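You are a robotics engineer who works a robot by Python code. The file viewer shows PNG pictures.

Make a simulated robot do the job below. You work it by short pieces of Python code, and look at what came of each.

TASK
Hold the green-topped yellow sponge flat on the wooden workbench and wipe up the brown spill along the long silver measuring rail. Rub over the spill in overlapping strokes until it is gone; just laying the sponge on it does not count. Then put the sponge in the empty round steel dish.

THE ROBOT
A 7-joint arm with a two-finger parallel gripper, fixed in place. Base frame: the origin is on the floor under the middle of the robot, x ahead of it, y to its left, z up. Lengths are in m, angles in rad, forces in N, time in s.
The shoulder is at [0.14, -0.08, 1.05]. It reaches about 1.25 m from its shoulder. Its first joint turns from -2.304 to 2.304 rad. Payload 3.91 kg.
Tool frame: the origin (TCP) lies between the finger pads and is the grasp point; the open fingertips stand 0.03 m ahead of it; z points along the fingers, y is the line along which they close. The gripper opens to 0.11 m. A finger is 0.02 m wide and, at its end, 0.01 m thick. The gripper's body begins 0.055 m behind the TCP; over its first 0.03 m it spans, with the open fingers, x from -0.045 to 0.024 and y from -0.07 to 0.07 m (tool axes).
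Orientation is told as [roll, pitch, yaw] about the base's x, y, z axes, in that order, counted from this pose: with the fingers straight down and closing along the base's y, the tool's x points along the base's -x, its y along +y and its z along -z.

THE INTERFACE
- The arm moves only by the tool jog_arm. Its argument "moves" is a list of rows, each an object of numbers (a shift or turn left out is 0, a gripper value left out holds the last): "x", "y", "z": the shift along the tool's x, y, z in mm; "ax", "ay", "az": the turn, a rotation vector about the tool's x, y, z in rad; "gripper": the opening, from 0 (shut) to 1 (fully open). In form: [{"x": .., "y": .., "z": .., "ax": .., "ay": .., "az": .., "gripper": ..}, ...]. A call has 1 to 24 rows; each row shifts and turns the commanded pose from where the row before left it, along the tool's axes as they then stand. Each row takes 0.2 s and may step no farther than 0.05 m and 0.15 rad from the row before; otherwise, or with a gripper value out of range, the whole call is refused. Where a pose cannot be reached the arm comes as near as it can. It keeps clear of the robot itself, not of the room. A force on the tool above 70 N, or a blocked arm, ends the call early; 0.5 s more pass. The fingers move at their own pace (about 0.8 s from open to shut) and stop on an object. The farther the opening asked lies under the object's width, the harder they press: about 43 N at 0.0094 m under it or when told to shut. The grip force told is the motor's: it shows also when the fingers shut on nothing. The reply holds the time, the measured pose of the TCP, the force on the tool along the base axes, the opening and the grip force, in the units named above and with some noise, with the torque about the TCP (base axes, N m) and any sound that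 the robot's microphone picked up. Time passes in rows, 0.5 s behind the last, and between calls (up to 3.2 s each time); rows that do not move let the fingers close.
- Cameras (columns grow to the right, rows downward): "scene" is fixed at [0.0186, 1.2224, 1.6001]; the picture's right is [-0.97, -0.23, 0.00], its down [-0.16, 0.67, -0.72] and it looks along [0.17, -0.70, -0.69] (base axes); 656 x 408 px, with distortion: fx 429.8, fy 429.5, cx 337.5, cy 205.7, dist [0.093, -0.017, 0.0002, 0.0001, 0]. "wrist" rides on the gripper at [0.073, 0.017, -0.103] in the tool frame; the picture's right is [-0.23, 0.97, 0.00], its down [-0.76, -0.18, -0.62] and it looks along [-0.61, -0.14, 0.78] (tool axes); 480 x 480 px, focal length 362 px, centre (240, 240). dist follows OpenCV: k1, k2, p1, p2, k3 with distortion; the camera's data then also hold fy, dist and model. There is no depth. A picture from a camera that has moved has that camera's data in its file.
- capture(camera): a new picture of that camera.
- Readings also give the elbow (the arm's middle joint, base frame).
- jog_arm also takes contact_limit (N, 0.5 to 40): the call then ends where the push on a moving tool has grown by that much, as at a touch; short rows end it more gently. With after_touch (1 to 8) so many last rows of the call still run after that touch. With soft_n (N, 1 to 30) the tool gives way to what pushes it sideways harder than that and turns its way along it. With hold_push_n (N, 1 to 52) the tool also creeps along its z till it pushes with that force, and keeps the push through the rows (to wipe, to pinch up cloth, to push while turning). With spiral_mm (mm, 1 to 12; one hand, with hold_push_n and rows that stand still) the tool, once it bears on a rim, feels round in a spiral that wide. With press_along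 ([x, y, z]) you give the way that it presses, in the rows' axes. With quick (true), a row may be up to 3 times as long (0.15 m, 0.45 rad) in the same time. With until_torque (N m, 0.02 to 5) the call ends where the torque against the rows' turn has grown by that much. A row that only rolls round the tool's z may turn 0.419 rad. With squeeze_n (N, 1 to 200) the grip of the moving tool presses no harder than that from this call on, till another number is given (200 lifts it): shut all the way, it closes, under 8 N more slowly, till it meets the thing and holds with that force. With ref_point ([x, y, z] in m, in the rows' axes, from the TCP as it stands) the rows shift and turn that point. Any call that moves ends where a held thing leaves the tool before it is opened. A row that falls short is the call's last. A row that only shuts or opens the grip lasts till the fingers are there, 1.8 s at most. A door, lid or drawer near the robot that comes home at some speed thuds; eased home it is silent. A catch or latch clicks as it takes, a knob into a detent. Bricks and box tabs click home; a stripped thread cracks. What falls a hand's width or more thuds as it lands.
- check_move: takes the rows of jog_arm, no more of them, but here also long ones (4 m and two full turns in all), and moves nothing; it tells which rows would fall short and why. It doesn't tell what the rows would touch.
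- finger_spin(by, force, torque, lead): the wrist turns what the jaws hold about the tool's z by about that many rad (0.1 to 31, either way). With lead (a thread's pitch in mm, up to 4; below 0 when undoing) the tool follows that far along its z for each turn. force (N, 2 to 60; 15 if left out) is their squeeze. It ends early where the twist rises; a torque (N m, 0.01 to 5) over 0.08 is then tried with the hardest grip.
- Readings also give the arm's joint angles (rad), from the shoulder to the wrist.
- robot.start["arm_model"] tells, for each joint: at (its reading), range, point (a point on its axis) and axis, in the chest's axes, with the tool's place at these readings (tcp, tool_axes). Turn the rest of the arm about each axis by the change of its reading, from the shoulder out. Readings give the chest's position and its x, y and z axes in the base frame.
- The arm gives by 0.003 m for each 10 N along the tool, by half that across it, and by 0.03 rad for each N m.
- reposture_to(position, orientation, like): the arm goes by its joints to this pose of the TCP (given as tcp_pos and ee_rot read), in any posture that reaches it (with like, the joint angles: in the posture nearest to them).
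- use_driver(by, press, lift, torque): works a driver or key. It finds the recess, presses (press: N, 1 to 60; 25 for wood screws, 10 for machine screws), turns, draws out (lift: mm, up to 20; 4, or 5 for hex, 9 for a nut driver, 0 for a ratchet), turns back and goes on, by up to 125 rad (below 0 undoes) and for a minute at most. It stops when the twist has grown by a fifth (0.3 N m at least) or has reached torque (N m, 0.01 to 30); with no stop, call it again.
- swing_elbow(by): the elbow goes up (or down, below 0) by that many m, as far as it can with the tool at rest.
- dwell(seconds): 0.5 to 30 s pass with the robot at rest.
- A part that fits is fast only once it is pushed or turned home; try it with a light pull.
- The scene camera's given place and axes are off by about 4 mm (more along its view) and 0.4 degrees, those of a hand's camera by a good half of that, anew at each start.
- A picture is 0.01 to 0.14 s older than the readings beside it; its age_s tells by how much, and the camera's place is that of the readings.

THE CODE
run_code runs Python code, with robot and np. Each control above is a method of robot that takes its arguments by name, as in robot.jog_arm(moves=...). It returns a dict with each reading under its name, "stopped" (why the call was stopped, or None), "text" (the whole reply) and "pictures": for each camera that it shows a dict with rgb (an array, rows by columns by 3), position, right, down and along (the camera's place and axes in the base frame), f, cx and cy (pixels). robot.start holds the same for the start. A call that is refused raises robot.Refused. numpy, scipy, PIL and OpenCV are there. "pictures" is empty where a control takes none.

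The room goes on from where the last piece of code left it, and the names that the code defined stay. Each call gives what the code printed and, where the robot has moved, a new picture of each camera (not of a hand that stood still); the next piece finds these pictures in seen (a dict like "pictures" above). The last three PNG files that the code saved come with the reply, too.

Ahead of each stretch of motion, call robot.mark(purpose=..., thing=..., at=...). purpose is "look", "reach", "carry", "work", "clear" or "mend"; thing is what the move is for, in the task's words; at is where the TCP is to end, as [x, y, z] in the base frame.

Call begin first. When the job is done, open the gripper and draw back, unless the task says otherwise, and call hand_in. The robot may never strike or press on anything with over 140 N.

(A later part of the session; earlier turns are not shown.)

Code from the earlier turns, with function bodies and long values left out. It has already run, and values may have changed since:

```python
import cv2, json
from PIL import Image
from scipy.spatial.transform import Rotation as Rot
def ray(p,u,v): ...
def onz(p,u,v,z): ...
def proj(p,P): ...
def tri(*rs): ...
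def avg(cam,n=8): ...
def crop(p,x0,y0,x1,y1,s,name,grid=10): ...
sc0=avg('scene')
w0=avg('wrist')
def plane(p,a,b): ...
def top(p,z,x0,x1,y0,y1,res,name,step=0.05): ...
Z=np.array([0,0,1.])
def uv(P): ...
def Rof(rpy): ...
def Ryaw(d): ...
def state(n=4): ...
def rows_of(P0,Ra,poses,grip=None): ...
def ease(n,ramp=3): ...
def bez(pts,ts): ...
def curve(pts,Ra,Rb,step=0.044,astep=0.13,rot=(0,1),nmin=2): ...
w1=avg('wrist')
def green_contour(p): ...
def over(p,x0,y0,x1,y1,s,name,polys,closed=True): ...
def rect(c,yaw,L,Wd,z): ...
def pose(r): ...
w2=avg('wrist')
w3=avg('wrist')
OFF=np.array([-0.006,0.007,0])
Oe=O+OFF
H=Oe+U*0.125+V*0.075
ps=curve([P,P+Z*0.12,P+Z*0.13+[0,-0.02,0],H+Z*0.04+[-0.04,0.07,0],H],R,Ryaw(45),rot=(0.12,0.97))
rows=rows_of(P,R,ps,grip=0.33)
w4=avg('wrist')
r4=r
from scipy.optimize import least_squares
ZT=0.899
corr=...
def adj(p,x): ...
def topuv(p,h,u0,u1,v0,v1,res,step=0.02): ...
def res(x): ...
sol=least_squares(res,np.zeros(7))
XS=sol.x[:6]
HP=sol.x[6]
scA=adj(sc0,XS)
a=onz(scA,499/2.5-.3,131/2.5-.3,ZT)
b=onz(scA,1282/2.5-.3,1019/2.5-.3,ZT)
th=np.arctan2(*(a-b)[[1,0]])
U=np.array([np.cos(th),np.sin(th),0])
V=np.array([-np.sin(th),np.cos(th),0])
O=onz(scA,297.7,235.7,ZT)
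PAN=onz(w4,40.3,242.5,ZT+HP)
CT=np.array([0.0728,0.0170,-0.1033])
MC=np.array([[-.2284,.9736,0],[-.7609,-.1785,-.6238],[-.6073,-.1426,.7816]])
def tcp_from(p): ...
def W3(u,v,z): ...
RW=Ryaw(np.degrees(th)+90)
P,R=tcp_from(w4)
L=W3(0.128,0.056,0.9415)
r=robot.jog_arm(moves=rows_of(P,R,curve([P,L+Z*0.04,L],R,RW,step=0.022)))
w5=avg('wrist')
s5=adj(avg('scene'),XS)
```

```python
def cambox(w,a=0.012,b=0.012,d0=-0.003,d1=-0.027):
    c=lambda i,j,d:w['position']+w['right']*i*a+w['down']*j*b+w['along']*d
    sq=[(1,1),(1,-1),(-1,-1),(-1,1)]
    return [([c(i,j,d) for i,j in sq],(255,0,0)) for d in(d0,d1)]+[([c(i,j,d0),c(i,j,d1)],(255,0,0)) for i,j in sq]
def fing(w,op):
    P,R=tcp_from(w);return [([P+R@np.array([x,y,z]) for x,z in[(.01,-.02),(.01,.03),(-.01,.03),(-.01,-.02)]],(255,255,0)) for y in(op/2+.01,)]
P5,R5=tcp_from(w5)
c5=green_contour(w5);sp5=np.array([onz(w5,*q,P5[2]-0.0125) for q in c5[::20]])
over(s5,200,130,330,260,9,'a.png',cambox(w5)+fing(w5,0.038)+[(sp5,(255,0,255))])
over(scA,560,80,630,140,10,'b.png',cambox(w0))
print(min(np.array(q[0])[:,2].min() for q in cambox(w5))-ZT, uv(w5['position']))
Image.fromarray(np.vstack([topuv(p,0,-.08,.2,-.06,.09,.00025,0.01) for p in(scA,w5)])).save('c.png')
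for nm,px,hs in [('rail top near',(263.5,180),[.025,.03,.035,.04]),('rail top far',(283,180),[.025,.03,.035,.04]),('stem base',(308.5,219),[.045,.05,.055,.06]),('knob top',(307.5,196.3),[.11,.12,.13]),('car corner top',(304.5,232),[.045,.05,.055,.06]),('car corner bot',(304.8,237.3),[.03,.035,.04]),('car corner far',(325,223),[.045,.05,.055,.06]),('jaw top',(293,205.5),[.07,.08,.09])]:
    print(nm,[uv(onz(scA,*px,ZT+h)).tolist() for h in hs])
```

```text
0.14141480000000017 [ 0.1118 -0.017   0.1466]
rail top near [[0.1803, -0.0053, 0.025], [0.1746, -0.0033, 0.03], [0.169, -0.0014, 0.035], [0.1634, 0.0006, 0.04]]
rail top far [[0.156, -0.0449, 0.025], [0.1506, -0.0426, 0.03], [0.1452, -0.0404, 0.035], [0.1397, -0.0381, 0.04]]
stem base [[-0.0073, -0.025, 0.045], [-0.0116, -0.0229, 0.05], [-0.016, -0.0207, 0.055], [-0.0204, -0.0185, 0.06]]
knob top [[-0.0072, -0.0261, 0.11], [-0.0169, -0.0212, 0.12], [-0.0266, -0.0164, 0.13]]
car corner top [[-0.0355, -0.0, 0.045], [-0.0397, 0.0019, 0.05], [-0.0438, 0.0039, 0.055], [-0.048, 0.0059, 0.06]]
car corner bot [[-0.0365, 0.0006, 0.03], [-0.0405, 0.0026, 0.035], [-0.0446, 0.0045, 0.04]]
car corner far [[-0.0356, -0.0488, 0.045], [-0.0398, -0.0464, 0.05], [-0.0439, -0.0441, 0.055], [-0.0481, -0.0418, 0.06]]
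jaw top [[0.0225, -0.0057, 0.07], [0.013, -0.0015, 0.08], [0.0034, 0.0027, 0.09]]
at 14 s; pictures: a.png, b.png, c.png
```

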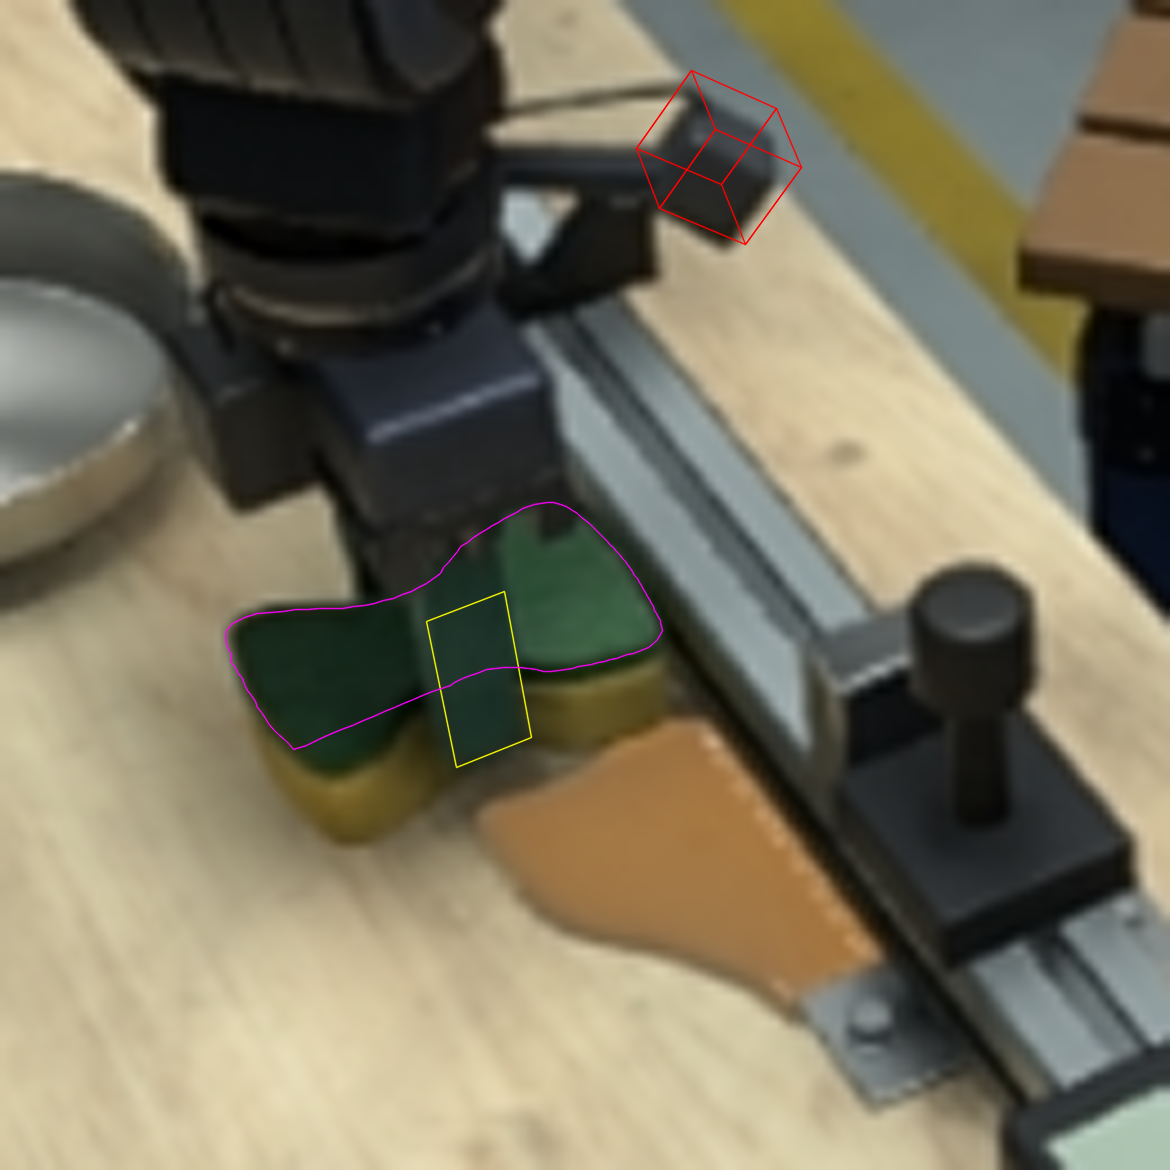

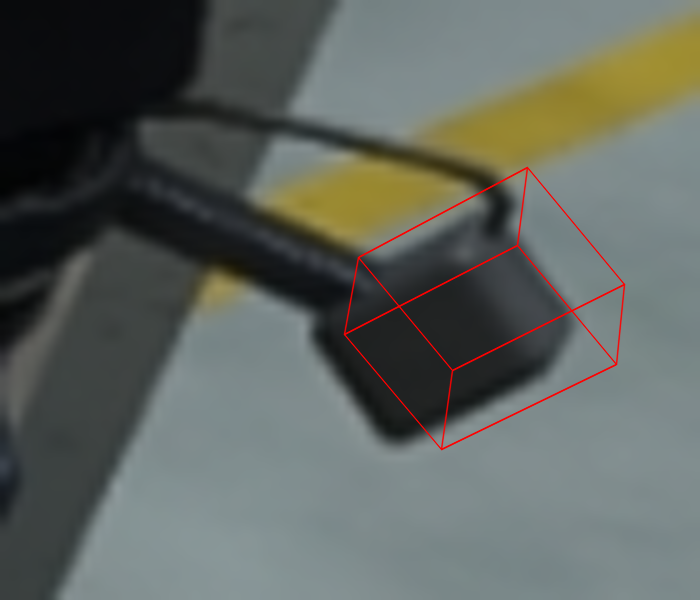

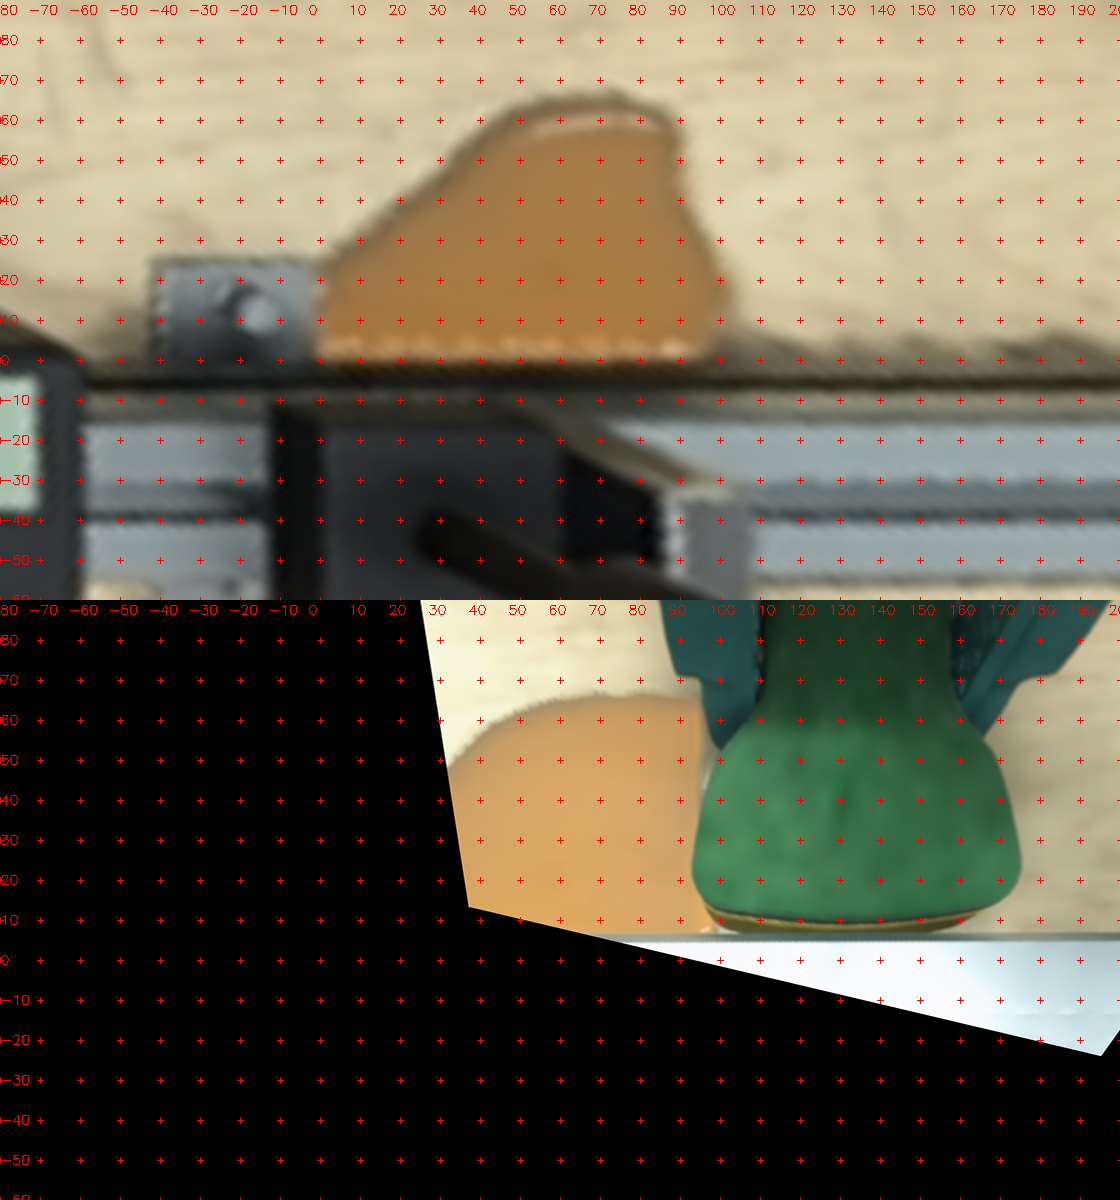

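```python
def show(name='a.png'):
    w=avg('wrist',5);s=adj(avg('scene',6),XS);P,R=tcp_from(w);print('tcp uv',uv(P),'rot',Rot.from_matrix(RW.T@R).as_rotvec().round(4))
    Image.fromarray(np.vstack([topuv(p,0,-.08,.22,-.03,.13,.00025,0.02) for p in(s,w)])).save(name)
    crop(s,200,160,340,270,8,'b.png',0)
    return w,s,P,R
def strokes(P,pts,step=0.016,ramp=1.6):
    rows=[];c=uv(P)[:2].astype(float)
    for q in pts:
        q=np.array(q)/1000.;D=np.linalg.norm(q-c)
        n=1
        while np.diff(np.r_[0,ease(n,ramp)]).max()*D>step:n+=1
        for f in np.diff(np.r_[0,ease(n,ramp)]):
            d=RW.T@(U*(q-c)[0]+V*(q-c)[1])*f*1000;rows.append(dict(x=float(d[0]),y=float(d[1])))
        c=q
    return rows
robot.mark(purpose='work',thing='wipe the brown spill with the sponge',at=W3(0.035,0.054,0.939).tolist())
r=robot.jog_arm(moves=[dict(z=1.5),dict(z=0)]+strokes(P5,[(85,54.5)],0.010),hold_push_n=5);print(r['text'])
w6,s6,P,R=show()
```

```text
clock: 16.1
tcp_pos: [0.3417, 0.6125, 0.9388]
ee_rot: [-0.009, 0.004, 0.782]
force: [2.1, -1.8, 3.7]
moment: [-0.06, -0.11, 0.01]
opening: 0.0383
grip_force: 8.1
joint angles: [-0.923, 0.654, 0.496, 1.772, -0.412, 0.827, 0.836]
elbow: [0.3409, 0.2197, 1.4564]
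joints allow a turn about the tool's z of: [3.316, -4.363]
chest position: [0.1399, -0.0001, 1.0492]
chest axes: [[1.0, 0.0, 0.0], [0.0, 1.0, 0.0001], [0.0, -0.0001, 1.0]]
tcp uv [0.085  0.0543 0.0404] rot [0.0079 0.0045 0.0005]
at 20 s; pictures: scene, wrist, a.png, b.png
```

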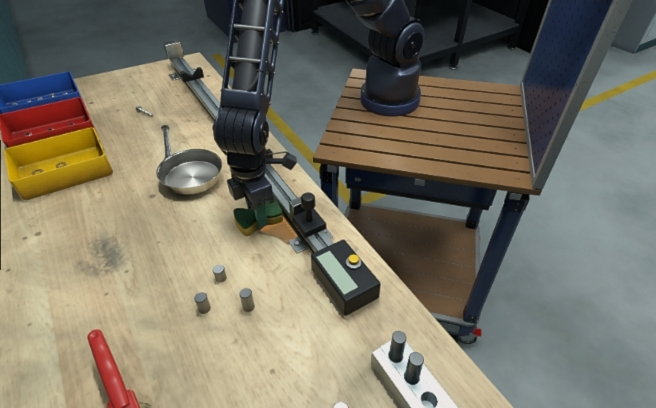

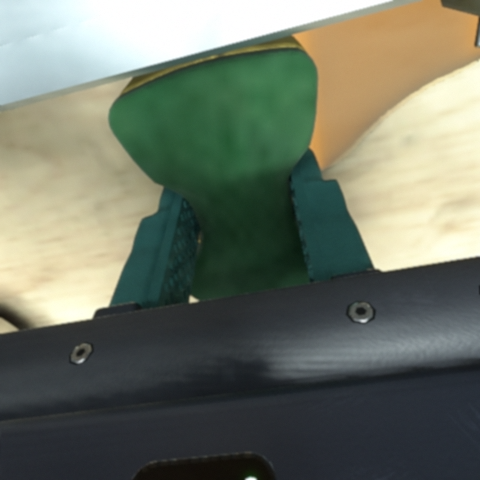

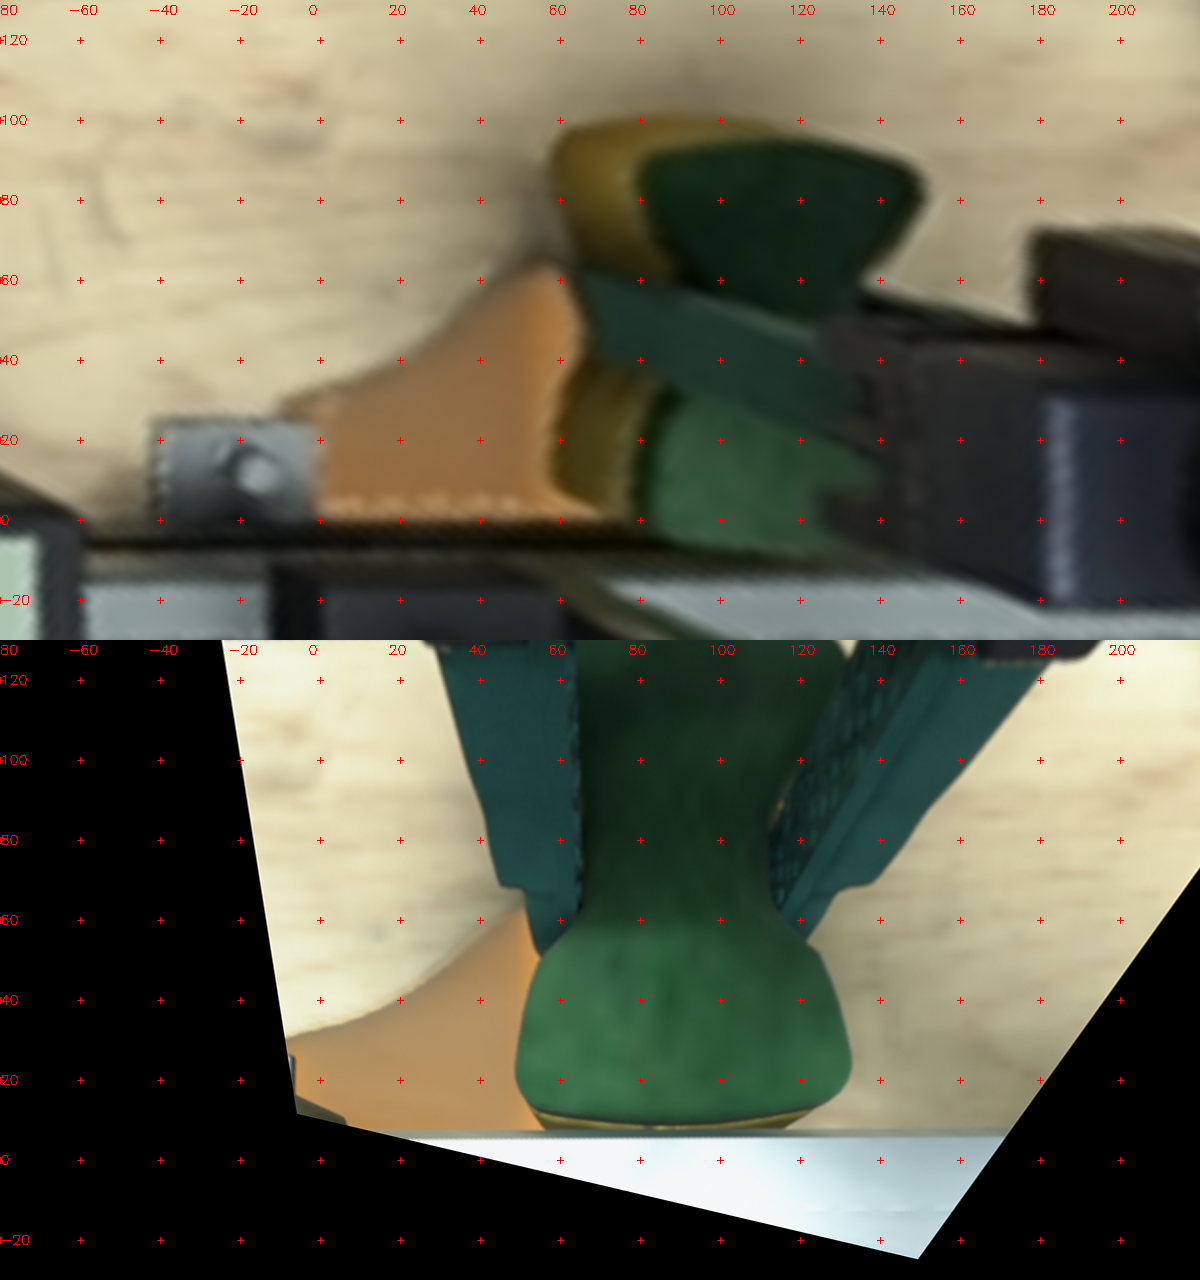

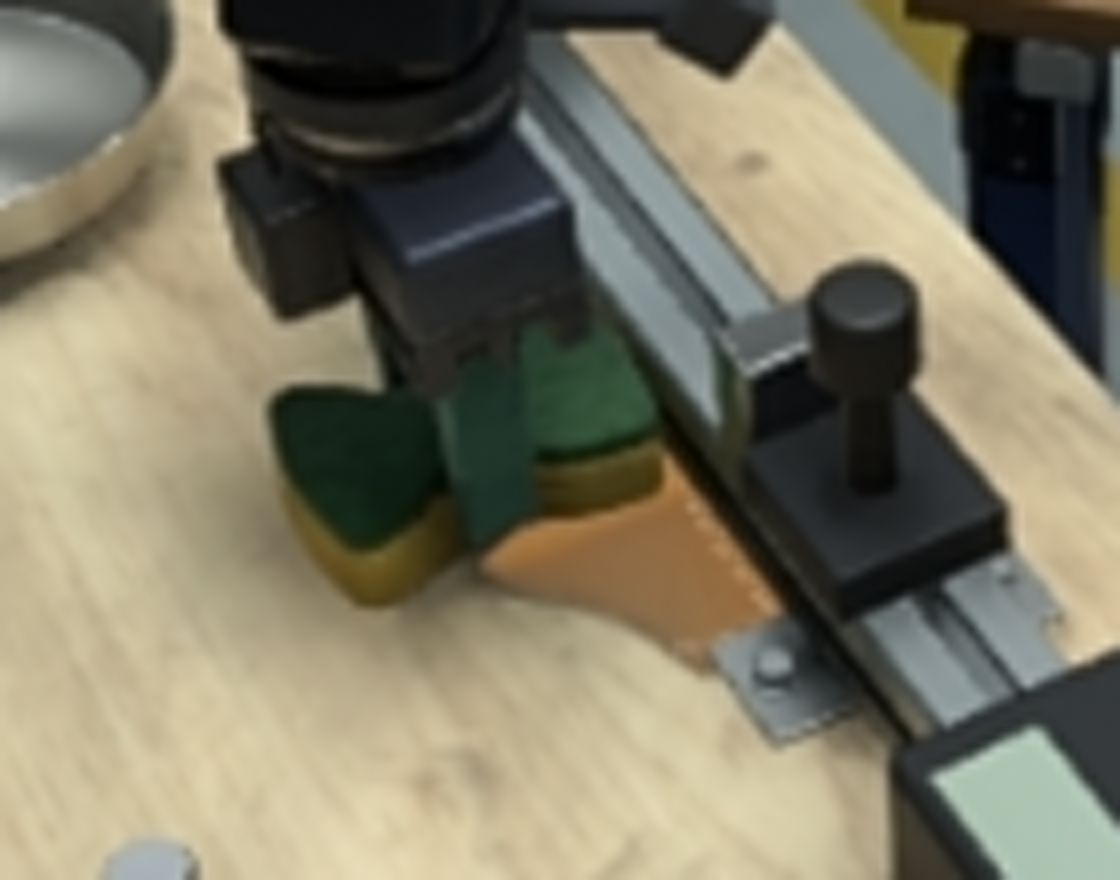

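```python
rows=strokes(P,[(30,54.3)],0.0065)
rows+=strokes(W3(.030,.0543,0),[(30,77),(4,77)],0.009)
print(len(rows))
r=robot.jog_arm(moves=rows,hold_push_n=5);print(r['text'])
Image.fromarray(r['pictures']['wrist']['rgb']).resize((960,960),Image.BICUBIC).save('c.png')
if not r['stopped']:
    P=np.array(r['tcp_pos'])
    robot.mark(purpose='work',thing='wipe the brown spill with the sponge',at=W3(0.135,0.055,0.939).tolist())
    r=robot.jog_arm(moves=strokes(P,[(40,77),(135,56)],0.016),hold_push_n=5);print(r['text'])
w7,s7,P,R=show()
```

```text
19
clock: 24.5
tcp_pos: [0.3017, 0.6847, 0.9371]
ee_rot: [-0.009, 0.004, 0.781]
force: [2.2, -1.7, 4.5]
moment: [-0.1, -0.1, 0.01]
opening: 0.0385
grip_force: 8.9
joint angles: [-1.038, 0.745, 0.48, 1.599, -0.415, 0.909, 0.89]
elbow: [0.3229, 0.2697, 1.4218]
joints allow a turn about the tool's z of: [3.142, -4.363]
chest position: [0.1399, -0.0002, 1.0492]
chest axes: [[1.0, 0.0, 0.0], [0.0, 1.0, 0.0001], [0.0, -0.0001, 1.0]]
Traceback (most recent call last):
  File "code16", line 6, in <module>
    Image.fromarray(r['pictures']['wrist']['rgb']).resize((960,960),Image.BICUBIC).save('c.png')
                    ~~~~~~~~~~~~~^^^^^^^^^
KeyError: 'wrist'
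at 25 s; pictures: scene, wrist
```

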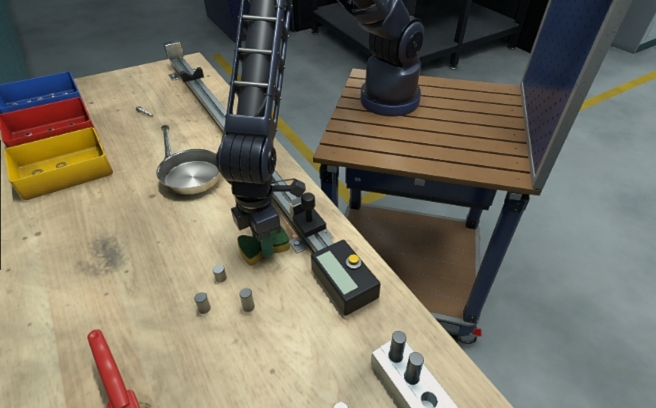

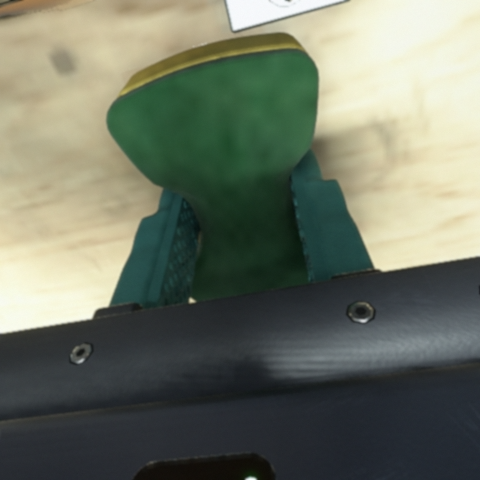

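```python
w7,s7,P,R=show()
crop(w7,0,0,240,100,6,'c.png',0)
```

```text
tcp uv [0.0043 0.0772 0.037 ] rot [0.0082 0.0038 0.0044]
at 26 s; pictures: a.png, b.png, c.png
```

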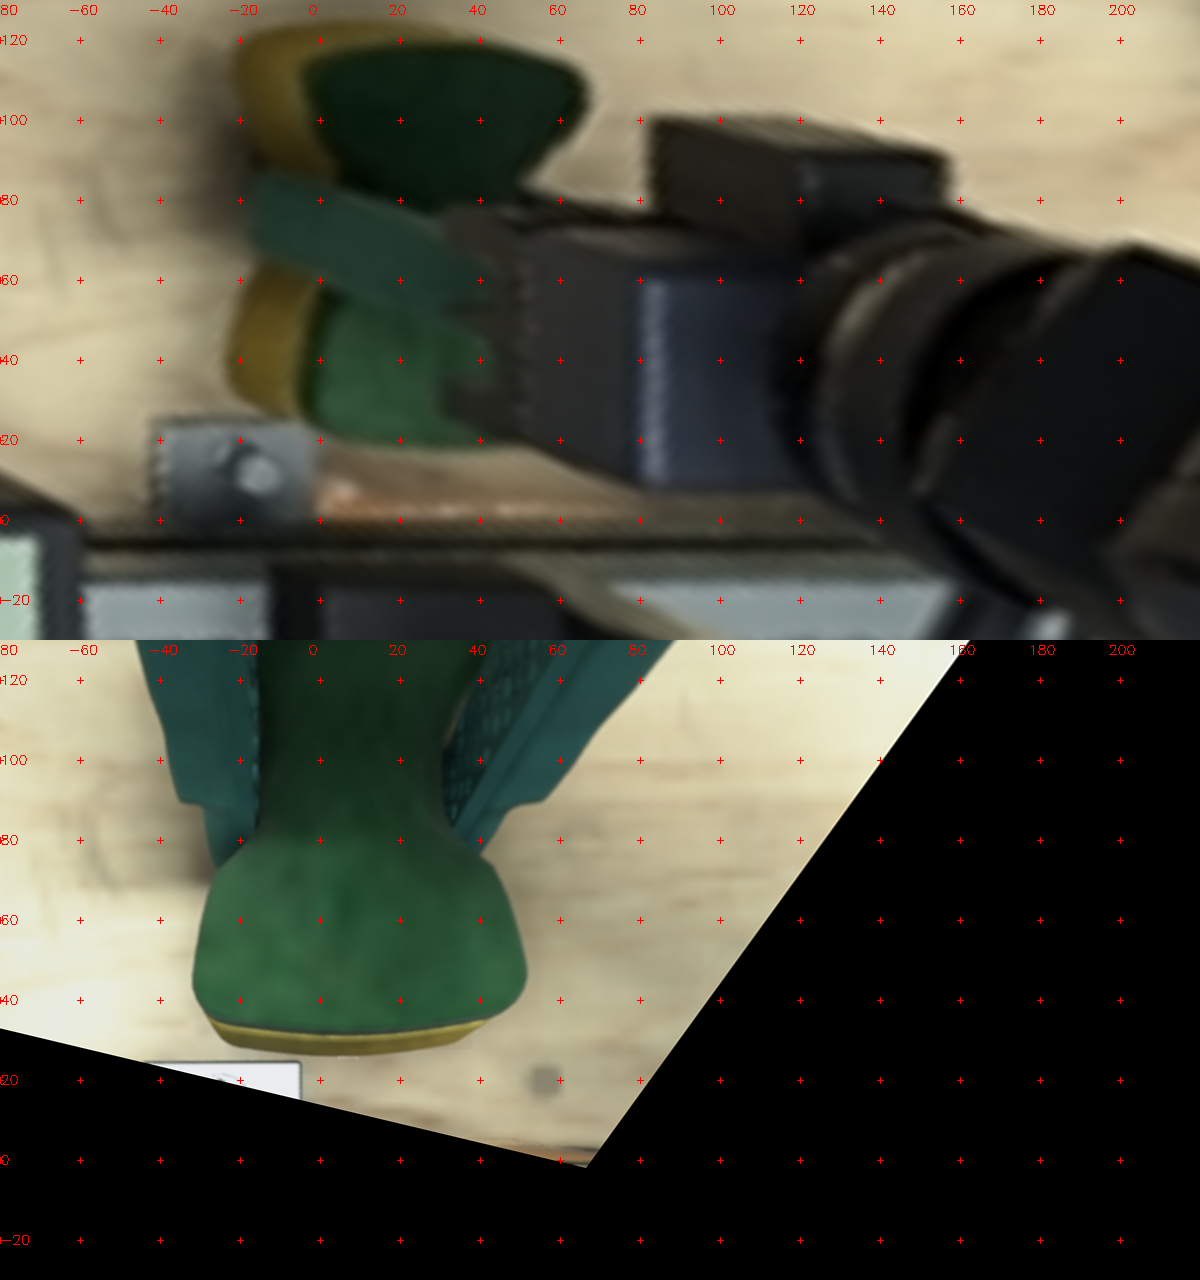

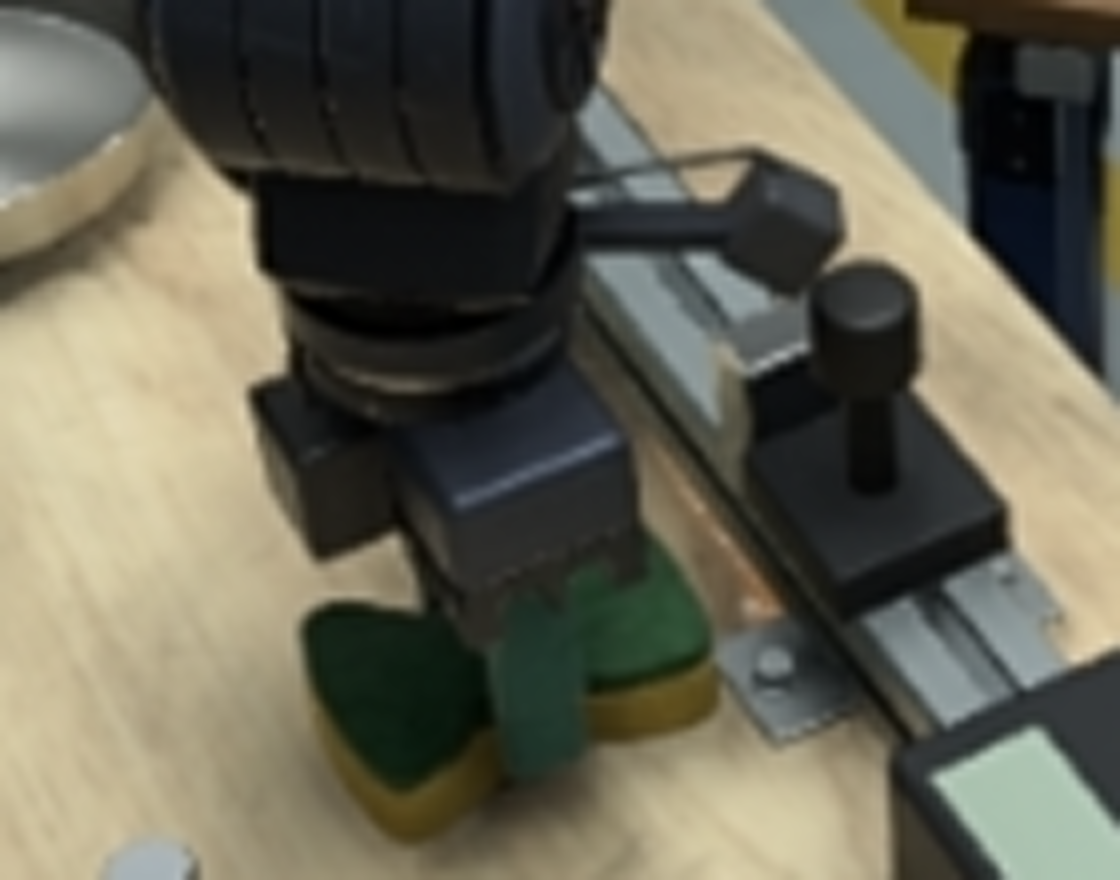

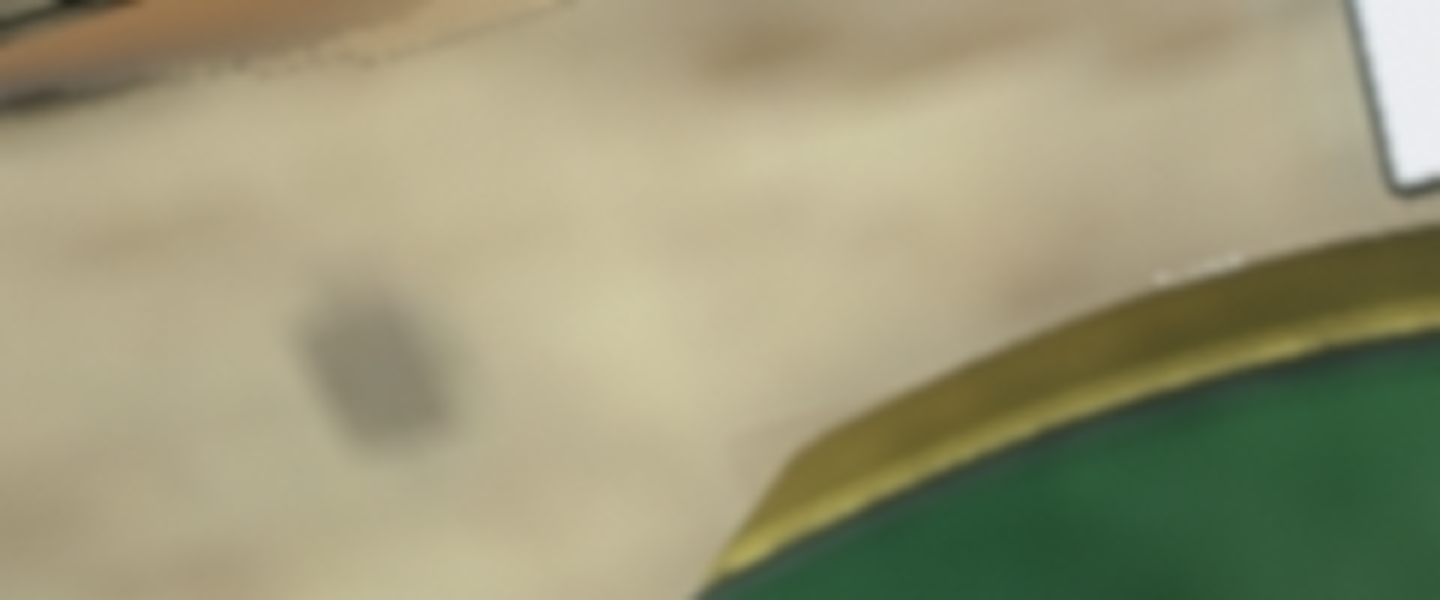

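```python
robot.mark(purpose='work',thing='wipe the brown spill with the sponge',at=W3(0.135,0.050,0.937).tolist())
rows=strokes(P,[(32,76.5),(30,50.5),(25,50)],0.013)+strokes(W3(.025,.050,0),[(135,50)],0.0085)
print(len(rows))
r=robot.jog_arm(moves=rows,hold_push_n=4);print(r['text'])
w8,s8,P,R=show()
```

```text
24
clock: 31.5
tcp_pos: [0.3731, 0.5738, 0.9381]
ee_rot: [-0.002, 0.002, 0.782]
force: [-0.8, 2.4, 3.3]
moment: [0.08, 0.05, -0.03]
opening: 0.0379
grip_force: 8.8
joint angles: [-0.864, 0.616, 0.483, 1.84, -0.389, 0.784, 0.77]
elbow: [0.3469, 0.1944, 1.4677]
joints allow a turn about the tool's z of: [3.491, -4.363]
chest position: [0.1399, -0.0001, 1.0492]
chest axes: [[1.0, 0.0, 0.0], [0.0, 1.0, 0.0], [0.0, 0.0, 1.0]]
tcp uv [0.1325 0.0494 0.038 ] rot [0.0005 0.0033 0.0006]
at 32 s; pictures: scene, wrist, a.png, b.png
```

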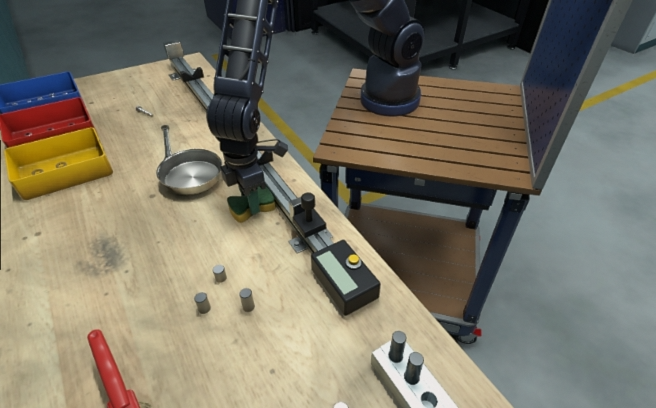

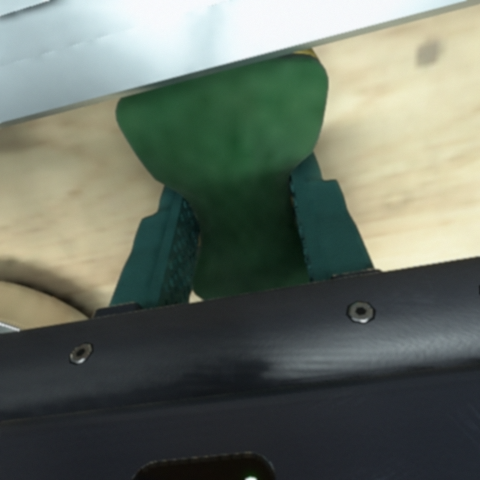

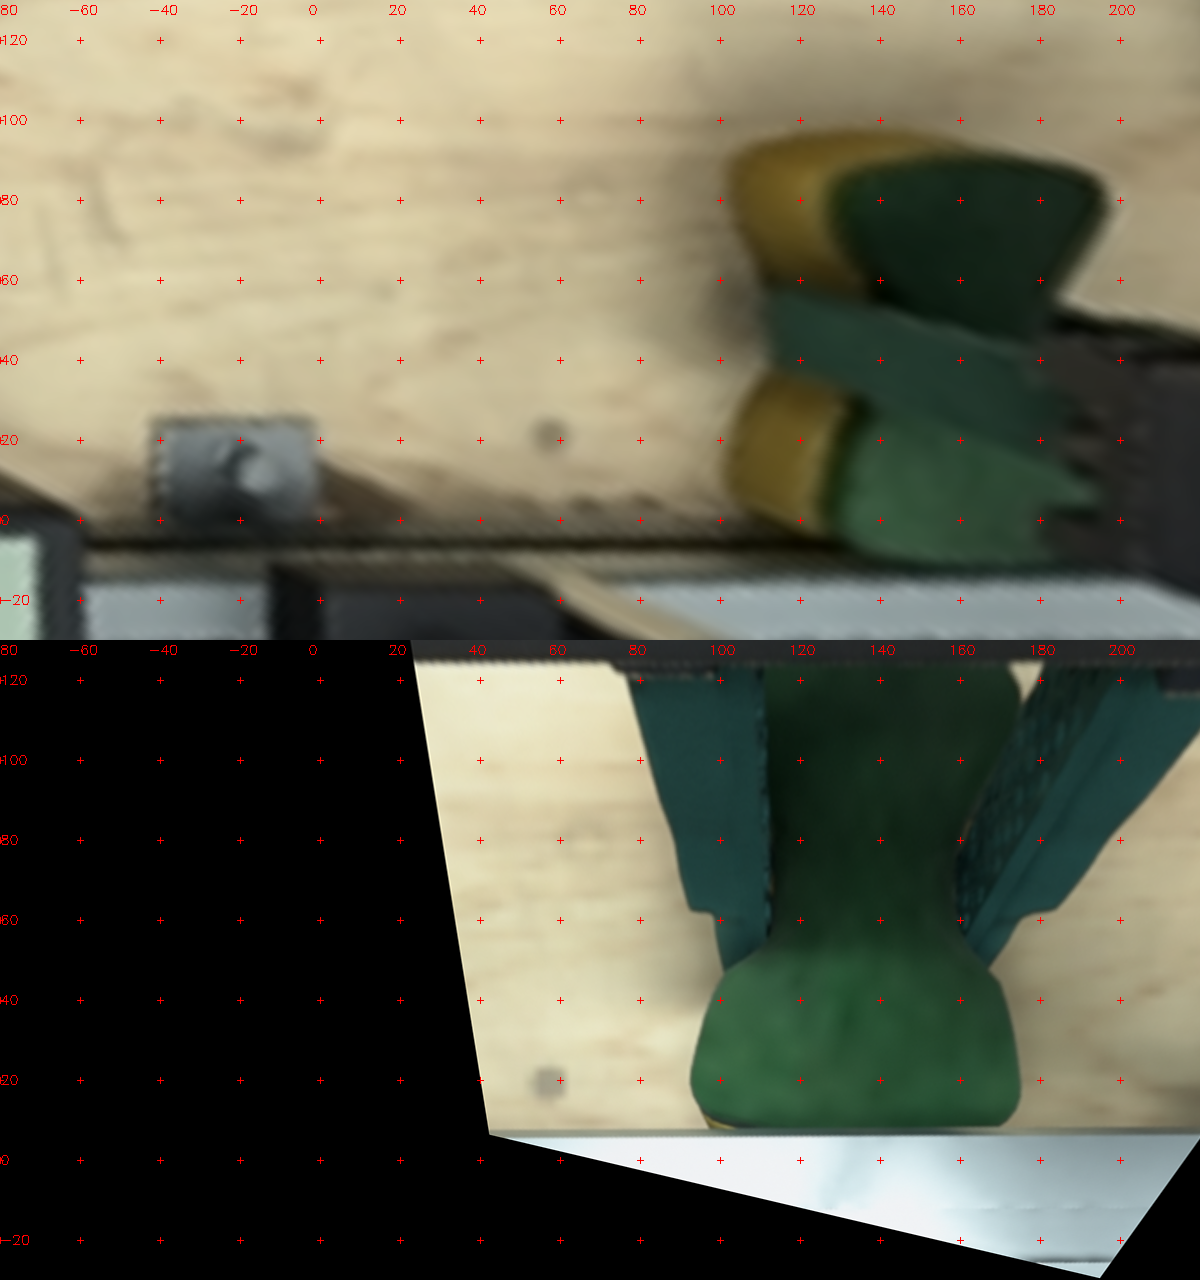

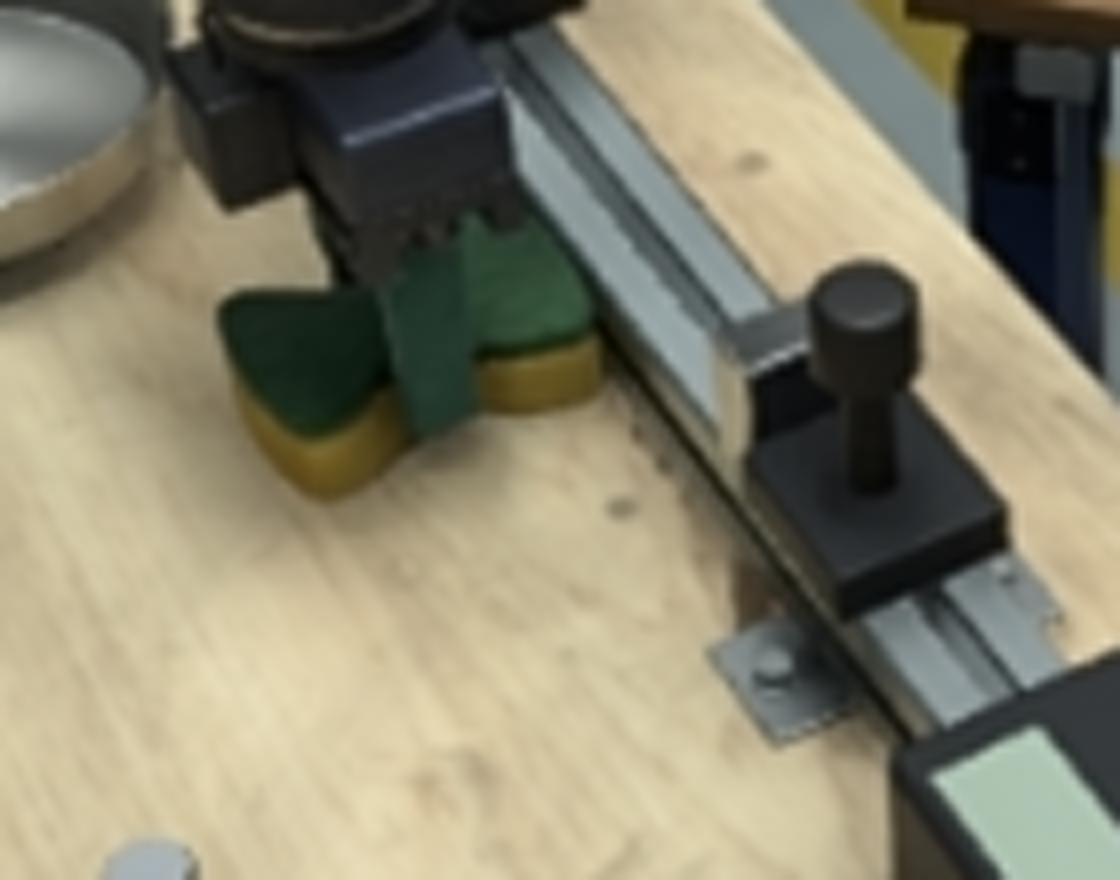

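```python
s8=adj(avg('scene',16),XS)
def enh(p,x0=265,y0=200,x1=320,y1=260,s=12,g=0.6):
    im=cv2.resize(p['rgb'][y0:y1,x0:x1].astype(np.float32),None,fx=s,fy=s,interpolation=cv2.INTER_CUBIC)
    im=255*(np.clip(im,0,255)/255)**g;m=im.mean(2,keepdims=True)
    return np.clip(m+(im-m)*2.2,0,255).astype(np.uint8)
Image.fromarray(np.hstack([enh(s7),enh(s8)])).save('a.png')
im=s8['rgb'].astype(float)
np.set_printoptions(linewidth=200)
print((100*im[226:241,286:301,0]/im[226:241,286:301,1]).round().astype(int))
print(im[226:241,286:301,1].astype(int))
```

```text
[[110 110 110 109 108 106 105 102 102 101 104 105 103 102  98]
 [109 110 110 110 109 107 106 103 102 100 102 104 105 104 100]
 [110 110 110 110 110 109 107 105 103 102 103 103 105 105 102]
 [110 111 111 111 110 112 110 107 104 104 102 101 104 105 106]
 [108 111 111 110 110 111 112 109 106 103 102 102 102 103 107]
 [108 109 110 109 109 112 115 114 109 105 102 103 102 102 105]
 [107 108 109 109 109 110 114 116 112 109 106 105 104 102 104]
 [107 108 110 110 108 110 114 117 114 114 111 107 103 103 103]
 [108 108 108 109 109 111 114 115 116 115 115 111 104 103 100]
 [108 107 107 109 109 110 115 116 116 115 113 111 109 102  97]
 [108 108 108 109 109 109 112 113 114 115 110 109 106 100  97]
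 [108 108 107 108 109 108 111 107 105 103 103 101  98  96  97]
 [108 108 107 107 106 106 104 100  97  97  97  96  96  95  92]
 [108 107 106 104 103 101  98  96  94  93  93  92  92  93  91]
 [107 107 105 102 100  97  95  93  93  93  93  93  92  91  91]]
[[133 117 110 106  97  81  76  54  42  83  76  62  58  45  41]
 [141 127 118 112 106  94  78  72  40  55  91  71  59  54  42]
 [145 134 126 119 112  98  81  76  68  41  62  75  61  56  50]
 [146 128 126 123 116  95  81  74  75  56  41  72  80  60  54]
 [157 134 133 134 125  94  72  66  68  67  44  47  89  78  56]
 [171 148 143 144 136  98  67  58  57  58  49  33  46  83  61]
 [183 162 149 152 148 106  69  56  58  53  49  42  25  49  73]
 [187 176 155 153 154 106  69  58  56  51  44  45  36  34  67]
 [185 184 170 158 156 108  70  61  57  52  48  44  46  36  42]
 [182 185 176 162 158 120  74  61  56  53  67  62  44  41  31]
 [180 183 178 163 157 134  81  63  56  54  69  77  50  41  38]
 [181 182 181 169 155 140  84  67  66  72  74  71  62  46  39]
 [181 180 182 178 164 141  90  92 104  98  88  77  68  60  40]
 [183 180 181 178 165 142 121 126 120 102  90  78  65  61  47]
 [186 180 167 154 138 137 137 135 123 108  98  82  66  57  45]]
at 32 s; pictures: a.png
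```

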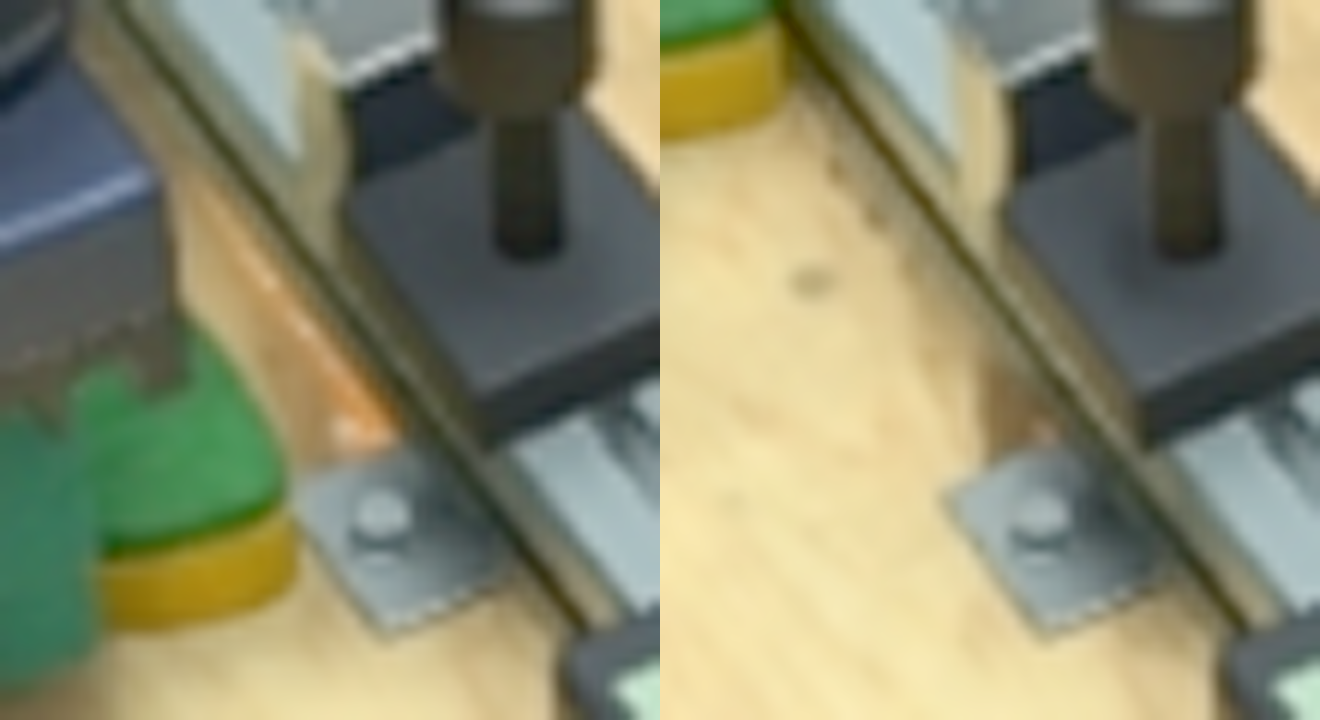

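```python
robot.mark(purpose='work',thing='wipe the brown spill with the sponge',at=W3(0.125,0.051,0.937).tolist())
rows=strokes(P,[(26,48.3)],0.018)+[dict(y=3.5),dict(y=2.5,x=.5),dict(y=1.0),dict(y=-1.0),dict(y=-3)]+strokes(W3(.023,.0478,0),[(125,50.5)],0.016)
print(len(rows),rows[:2])
r=robot.jog_arm(moves=rows,hold_push_n=4);print(r['text'])
w9,s9,P,R=show()
s9=adj(avg('scene',16),XS)
Image.fromarray(np.hstack([enh(s8),enh(s9)])).save('c.png')
```

```text
21 [{'x': 0.07000000000000048, 'y': 6.777272727272727}, {'x': 0.16000000000000109, 'y': 15.490909090909092}]
clock: 36.2
tcp_pos: [0.3661, 0.5806, 0.938]
ee_rot: [-0.002, 0.002, 0.782]
force: [-2.0, 1.4, 2.8]
moment: [0.08, 0.03, 0.0]
opening: 0.0379
grip_force: 8.7
joint angles: [-0.885, 0.618, 0.469, 1.829, -0.379, 0.787, 0.77]
elbow: [0.3441, 0.1987, 1.47]
joints allow a turn about the tool's z of: [3.491, -4.363]
chest position: [0.1399, -0.0001, 1.0492]
chest axes: [[1.0, 0.0, 0.0], [0.0, 1.0, 0.0], [0.0, 0.0, 1.0]]
tcp uv [0.1249 0.0504 0.0396] rot [0.0002 0.0038 0.0008]
at 36 s; pictures: scene, wrist, a.png, b.png, c.png
```

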